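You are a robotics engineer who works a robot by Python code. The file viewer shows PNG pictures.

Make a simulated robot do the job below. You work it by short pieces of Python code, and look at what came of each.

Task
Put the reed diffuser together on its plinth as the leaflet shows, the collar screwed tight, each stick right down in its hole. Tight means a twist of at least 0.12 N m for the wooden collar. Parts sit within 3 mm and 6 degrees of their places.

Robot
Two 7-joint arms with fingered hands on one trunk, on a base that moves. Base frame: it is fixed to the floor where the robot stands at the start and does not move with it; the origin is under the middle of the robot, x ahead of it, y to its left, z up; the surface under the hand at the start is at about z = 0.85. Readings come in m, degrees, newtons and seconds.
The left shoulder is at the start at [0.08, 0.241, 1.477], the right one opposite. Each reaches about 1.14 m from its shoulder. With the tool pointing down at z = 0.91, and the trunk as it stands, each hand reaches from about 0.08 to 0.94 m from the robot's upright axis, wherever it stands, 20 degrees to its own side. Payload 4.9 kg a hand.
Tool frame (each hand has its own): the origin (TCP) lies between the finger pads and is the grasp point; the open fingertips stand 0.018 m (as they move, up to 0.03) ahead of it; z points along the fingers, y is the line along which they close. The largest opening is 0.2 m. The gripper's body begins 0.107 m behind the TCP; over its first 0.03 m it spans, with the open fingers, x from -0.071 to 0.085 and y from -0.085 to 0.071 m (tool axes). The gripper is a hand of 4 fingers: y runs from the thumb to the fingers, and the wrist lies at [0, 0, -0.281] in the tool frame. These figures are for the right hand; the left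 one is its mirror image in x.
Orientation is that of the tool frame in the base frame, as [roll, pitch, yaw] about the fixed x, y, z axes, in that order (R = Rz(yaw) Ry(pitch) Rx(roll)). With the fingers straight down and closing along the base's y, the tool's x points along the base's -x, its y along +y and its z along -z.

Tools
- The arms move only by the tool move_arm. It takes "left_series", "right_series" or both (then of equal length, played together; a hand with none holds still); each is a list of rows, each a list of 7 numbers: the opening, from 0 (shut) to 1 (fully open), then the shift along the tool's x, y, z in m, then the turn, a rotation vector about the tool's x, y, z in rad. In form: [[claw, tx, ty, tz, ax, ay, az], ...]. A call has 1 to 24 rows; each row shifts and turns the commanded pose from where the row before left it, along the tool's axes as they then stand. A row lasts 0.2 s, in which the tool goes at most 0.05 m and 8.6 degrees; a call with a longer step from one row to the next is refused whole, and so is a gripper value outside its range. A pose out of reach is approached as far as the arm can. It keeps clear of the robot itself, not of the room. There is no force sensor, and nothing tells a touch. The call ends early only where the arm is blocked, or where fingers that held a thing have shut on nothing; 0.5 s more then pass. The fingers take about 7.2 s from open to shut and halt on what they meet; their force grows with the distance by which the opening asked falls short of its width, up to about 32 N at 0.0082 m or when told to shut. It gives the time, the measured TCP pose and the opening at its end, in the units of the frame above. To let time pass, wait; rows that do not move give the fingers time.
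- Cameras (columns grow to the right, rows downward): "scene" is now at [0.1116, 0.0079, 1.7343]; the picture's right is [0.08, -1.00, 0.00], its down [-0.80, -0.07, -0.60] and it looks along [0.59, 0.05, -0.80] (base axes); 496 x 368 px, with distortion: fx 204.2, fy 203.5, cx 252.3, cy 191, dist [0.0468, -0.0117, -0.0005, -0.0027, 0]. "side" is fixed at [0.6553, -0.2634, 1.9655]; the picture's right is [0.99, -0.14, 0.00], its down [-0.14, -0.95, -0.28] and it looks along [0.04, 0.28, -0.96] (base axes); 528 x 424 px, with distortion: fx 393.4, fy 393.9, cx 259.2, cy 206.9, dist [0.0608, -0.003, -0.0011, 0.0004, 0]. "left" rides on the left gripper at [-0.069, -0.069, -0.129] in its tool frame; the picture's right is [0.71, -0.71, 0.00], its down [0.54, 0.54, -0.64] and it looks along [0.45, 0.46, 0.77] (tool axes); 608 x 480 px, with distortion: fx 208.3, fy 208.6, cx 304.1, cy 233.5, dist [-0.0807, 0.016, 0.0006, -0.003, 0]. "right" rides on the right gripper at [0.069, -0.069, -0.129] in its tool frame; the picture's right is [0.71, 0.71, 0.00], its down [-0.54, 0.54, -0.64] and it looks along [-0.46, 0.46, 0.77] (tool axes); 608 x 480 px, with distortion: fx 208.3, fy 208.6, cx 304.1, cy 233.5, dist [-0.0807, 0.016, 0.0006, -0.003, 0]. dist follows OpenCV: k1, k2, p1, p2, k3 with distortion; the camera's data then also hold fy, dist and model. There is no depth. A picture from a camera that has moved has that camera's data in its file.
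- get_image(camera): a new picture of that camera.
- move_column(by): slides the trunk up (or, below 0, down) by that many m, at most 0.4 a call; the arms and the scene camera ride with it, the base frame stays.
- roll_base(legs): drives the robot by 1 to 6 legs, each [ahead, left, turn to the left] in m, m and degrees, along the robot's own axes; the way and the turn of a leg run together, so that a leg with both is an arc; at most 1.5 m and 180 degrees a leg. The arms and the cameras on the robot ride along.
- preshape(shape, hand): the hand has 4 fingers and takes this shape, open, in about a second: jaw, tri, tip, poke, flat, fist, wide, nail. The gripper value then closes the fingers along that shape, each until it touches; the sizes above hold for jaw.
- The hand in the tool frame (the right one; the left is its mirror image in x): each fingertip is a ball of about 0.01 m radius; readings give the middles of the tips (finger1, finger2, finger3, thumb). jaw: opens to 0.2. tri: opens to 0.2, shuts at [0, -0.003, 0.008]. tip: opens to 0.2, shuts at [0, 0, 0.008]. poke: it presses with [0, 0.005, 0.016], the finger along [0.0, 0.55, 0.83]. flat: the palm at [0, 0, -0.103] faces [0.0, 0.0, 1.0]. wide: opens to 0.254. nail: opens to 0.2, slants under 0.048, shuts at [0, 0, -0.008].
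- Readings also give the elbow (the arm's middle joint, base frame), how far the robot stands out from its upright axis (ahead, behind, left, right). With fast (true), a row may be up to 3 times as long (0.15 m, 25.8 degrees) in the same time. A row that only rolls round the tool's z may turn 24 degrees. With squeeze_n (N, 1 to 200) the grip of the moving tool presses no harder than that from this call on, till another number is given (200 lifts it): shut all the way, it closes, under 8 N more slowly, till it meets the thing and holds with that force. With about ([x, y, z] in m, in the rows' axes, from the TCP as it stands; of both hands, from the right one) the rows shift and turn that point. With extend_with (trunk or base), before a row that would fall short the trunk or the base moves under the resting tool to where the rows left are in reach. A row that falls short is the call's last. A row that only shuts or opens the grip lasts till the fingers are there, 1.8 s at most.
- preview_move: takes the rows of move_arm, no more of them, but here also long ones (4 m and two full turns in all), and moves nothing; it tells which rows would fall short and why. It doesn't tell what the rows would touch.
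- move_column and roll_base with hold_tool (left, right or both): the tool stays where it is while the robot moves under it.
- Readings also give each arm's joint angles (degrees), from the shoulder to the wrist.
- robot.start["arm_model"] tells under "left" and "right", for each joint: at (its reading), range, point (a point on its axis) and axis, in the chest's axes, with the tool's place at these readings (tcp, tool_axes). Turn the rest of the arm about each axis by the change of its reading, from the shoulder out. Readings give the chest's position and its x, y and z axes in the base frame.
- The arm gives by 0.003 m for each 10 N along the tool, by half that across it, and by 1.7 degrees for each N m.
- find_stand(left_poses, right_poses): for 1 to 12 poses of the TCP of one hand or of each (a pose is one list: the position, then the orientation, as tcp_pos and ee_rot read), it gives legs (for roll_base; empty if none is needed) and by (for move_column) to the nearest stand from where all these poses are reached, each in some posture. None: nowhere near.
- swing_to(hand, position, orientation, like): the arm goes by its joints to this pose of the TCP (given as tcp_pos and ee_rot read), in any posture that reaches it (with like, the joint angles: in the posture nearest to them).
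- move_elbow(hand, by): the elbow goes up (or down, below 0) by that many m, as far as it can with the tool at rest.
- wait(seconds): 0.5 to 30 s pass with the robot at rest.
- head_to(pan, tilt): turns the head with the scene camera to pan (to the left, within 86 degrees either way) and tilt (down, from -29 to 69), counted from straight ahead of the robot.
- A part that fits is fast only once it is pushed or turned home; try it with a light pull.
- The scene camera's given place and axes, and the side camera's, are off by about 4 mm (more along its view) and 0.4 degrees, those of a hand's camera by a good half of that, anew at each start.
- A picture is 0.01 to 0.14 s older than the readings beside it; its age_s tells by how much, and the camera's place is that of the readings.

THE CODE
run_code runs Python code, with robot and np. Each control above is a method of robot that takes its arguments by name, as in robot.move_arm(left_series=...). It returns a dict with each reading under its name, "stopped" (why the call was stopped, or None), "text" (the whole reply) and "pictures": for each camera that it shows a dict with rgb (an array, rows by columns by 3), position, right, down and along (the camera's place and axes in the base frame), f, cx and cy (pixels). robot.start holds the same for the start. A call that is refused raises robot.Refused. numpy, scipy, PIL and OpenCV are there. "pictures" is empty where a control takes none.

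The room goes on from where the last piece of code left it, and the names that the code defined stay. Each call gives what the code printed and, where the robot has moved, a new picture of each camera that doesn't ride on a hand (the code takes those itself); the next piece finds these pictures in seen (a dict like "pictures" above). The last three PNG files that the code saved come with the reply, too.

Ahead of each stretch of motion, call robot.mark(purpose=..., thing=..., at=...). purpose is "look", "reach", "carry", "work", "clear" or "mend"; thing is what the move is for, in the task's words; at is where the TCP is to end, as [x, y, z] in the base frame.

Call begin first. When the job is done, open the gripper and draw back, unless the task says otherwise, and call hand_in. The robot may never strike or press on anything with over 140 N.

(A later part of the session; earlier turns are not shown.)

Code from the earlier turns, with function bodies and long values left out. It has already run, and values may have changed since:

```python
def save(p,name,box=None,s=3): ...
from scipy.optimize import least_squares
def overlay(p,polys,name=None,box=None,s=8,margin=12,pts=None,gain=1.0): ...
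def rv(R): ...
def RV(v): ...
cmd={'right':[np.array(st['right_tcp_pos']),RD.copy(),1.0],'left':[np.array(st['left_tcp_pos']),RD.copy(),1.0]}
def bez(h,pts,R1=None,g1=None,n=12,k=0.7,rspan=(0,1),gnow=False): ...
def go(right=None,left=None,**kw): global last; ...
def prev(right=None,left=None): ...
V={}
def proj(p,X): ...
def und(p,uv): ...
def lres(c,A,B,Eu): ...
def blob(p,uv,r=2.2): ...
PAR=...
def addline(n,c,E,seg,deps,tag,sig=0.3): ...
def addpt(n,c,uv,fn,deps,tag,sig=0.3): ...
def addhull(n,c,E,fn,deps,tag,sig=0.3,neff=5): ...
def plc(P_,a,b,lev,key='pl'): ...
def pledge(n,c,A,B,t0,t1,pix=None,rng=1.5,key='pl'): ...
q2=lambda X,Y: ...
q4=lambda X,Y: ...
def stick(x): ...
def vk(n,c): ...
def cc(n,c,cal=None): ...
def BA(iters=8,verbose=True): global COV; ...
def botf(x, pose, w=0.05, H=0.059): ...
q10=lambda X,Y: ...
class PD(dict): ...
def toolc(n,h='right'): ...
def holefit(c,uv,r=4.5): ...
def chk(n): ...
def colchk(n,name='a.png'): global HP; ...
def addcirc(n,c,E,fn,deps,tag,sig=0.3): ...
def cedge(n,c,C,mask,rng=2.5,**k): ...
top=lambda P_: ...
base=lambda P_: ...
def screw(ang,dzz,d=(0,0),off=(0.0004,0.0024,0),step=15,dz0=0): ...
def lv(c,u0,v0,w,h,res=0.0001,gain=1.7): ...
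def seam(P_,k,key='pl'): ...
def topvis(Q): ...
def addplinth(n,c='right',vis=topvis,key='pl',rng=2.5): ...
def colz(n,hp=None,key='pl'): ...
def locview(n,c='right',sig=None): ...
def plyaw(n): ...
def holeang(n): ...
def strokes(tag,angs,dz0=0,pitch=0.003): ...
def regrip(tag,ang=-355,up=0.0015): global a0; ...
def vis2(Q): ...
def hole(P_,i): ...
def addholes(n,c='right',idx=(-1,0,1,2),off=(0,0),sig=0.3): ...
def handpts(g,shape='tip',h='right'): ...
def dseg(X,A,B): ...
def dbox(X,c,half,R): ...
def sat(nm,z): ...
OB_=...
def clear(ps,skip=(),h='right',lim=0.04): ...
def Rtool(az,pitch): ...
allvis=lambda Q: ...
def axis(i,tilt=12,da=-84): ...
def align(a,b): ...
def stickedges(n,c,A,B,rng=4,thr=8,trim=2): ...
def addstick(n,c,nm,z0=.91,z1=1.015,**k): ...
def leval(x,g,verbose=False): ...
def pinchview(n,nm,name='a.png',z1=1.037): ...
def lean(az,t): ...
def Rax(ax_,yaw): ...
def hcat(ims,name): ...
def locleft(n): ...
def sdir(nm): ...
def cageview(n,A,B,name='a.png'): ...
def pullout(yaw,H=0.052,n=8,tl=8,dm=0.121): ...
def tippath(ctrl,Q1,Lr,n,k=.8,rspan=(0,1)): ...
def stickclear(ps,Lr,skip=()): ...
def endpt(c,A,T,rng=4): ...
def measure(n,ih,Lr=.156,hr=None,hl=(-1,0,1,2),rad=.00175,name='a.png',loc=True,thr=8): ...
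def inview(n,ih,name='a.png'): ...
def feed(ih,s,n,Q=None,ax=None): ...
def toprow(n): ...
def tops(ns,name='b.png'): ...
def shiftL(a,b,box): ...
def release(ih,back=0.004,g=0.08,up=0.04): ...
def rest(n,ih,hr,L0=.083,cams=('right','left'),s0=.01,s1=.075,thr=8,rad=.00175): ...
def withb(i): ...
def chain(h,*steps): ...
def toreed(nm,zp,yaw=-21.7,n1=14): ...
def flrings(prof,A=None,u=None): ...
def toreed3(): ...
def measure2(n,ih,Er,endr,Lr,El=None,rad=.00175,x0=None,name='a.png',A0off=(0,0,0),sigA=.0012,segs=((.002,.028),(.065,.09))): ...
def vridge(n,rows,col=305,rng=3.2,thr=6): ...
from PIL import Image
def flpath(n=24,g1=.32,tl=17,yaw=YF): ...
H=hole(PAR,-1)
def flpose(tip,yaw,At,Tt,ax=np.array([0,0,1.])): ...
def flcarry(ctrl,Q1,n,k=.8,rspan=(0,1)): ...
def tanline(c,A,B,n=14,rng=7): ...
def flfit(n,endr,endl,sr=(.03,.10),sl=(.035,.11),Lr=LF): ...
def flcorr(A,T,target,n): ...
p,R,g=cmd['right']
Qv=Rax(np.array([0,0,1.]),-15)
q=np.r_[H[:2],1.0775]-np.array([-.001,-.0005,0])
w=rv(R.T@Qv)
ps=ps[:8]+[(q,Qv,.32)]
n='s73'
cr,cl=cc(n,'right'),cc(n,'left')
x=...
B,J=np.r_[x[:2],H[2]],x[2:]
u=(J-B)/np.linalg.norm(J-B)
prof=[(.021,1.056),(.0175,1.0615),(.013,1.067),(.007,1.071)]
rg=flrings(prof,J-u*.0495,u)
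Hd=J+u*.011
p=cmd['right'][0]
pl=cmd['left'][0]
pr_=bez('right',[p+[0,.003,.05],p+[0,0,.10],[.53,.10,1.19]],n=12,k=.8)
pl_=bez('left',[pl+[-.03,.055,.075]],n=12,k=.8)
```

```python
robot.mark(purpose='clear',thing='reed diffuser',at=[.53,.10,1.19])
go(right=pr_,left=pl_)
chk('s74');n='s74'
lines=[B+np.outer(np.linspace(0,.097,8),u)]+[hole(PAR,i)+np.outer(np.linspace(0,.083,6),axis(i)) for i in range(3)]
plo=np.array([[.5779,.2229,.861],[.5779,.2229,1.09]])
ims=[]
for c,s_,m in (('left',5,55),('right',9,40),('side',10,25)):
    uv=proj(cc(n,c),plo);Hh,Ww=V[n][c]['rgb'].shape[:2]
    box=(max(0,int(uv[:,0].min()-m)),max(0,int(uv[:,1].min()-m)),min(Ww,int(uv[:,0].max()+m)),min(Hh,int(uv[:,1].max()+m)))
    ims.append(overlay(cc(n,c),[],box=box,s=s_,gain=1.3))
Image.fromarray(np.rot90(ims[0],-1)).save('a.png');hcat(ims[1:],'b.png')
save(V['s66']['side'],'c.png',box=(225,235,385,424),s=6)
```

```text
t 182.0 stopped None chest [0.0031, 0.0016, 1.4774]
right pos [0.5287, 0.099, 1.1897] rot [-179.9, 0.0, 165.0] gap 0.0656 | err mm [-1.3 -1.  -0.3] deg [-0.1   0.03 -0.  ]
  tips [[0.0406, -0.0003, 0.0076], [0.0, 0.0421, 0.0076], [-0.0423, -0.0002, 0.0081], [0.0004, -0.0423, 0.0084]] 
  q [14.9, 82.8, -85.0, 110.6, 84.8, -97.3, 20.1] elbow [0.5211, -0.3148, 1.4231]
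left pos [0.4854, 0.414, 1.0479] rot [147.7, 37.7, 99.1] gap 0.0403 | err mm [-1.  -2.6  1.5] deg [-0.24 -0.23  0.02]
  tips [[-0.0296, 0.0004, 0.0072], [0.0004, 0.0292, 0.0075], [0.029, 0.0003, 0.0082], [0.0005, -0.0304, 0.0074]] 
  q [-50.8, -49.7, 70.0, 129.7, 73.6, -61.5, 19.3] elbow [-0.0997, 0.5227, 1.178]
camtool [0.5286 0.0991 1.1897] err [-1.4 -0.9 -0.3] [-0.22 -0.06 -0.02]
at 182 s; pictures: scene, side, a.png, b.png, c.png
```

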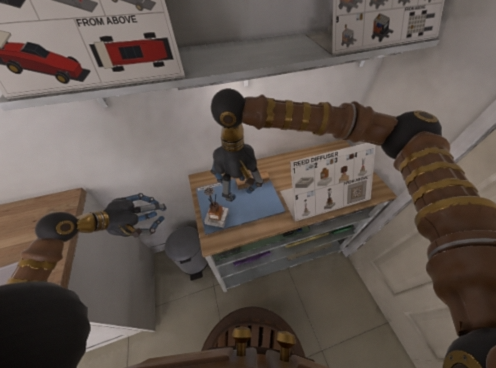

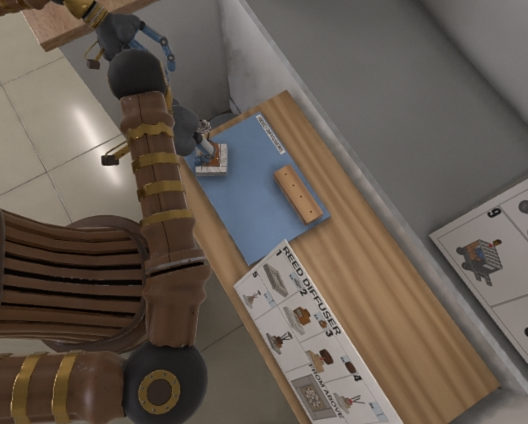

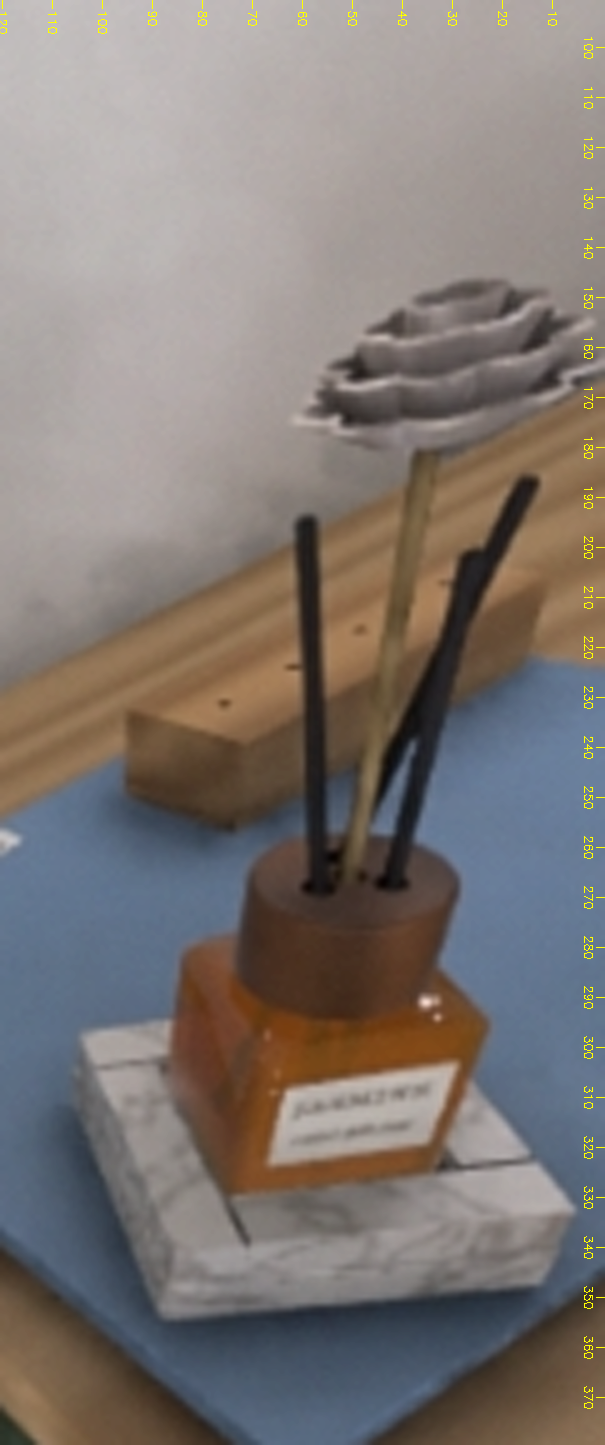

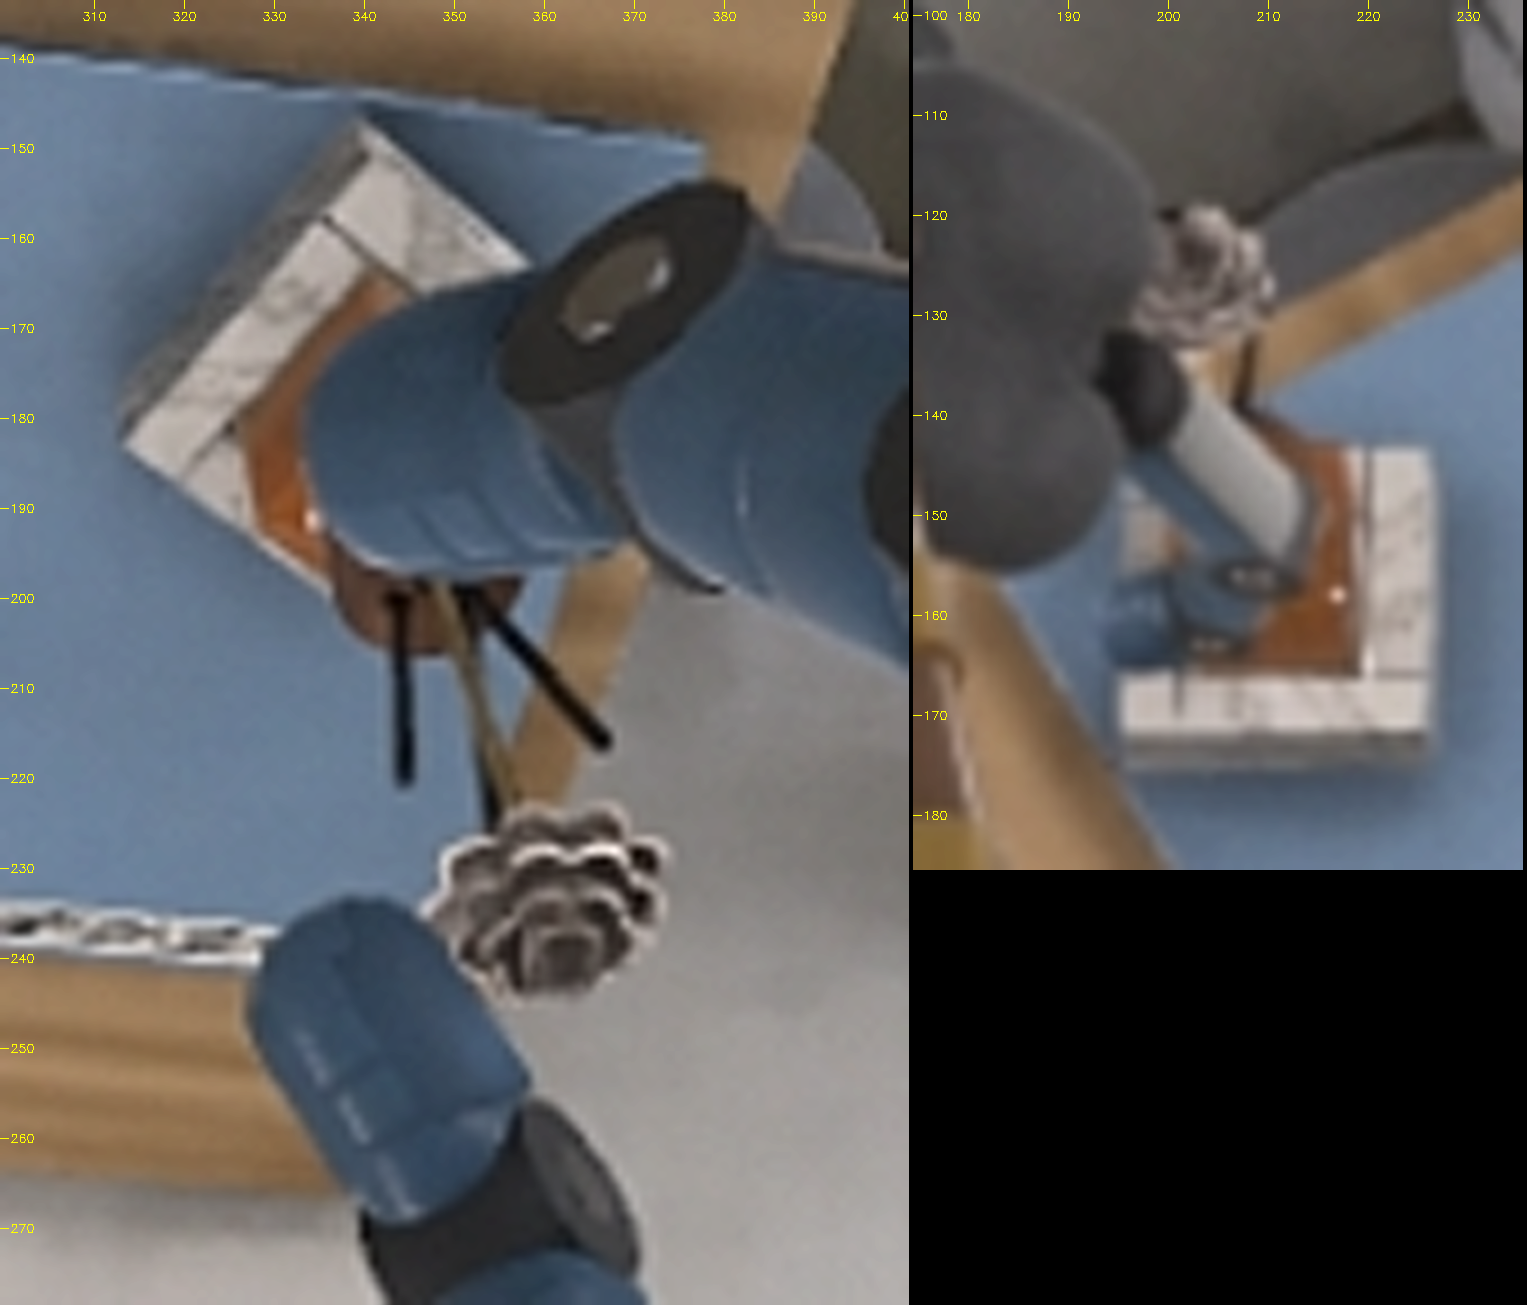

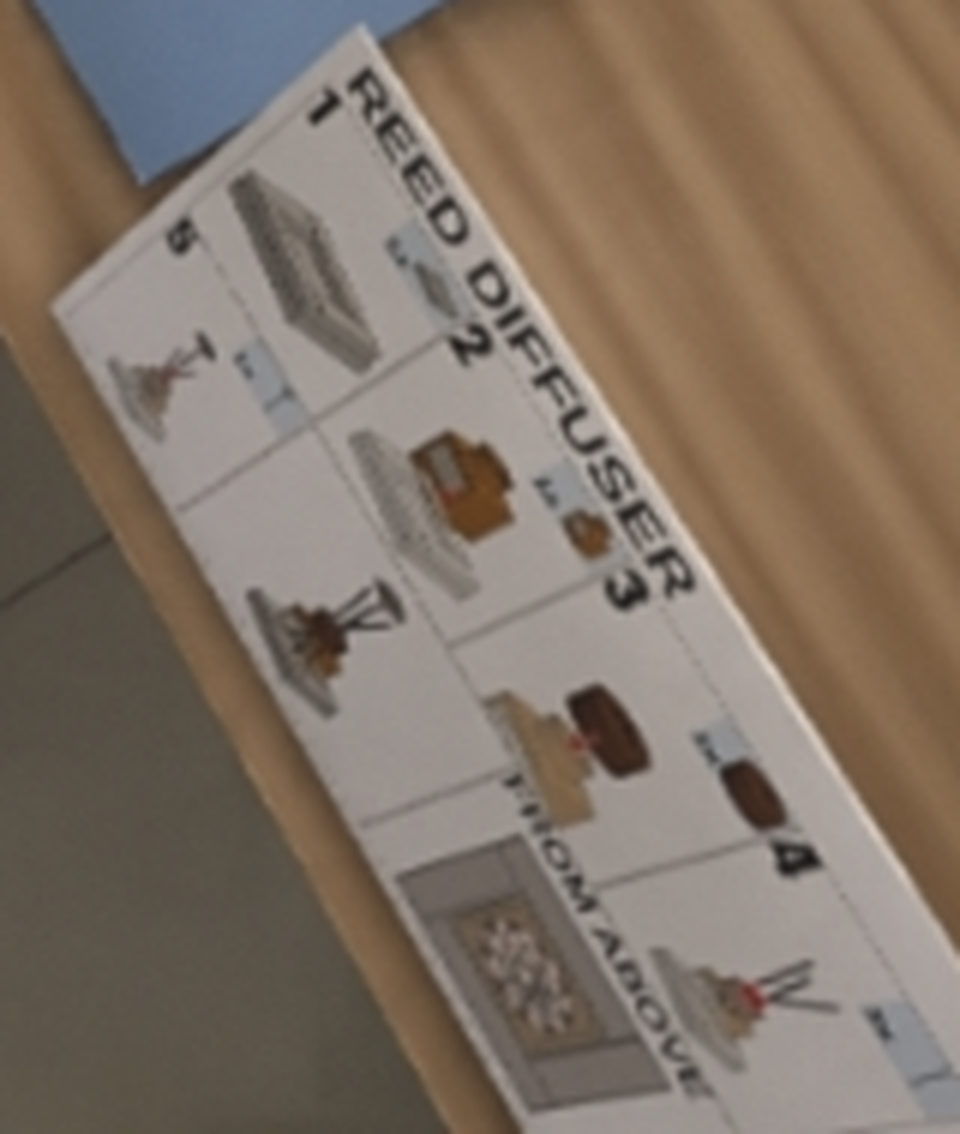

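Request:
hand_in()

```text
Handed in.
```

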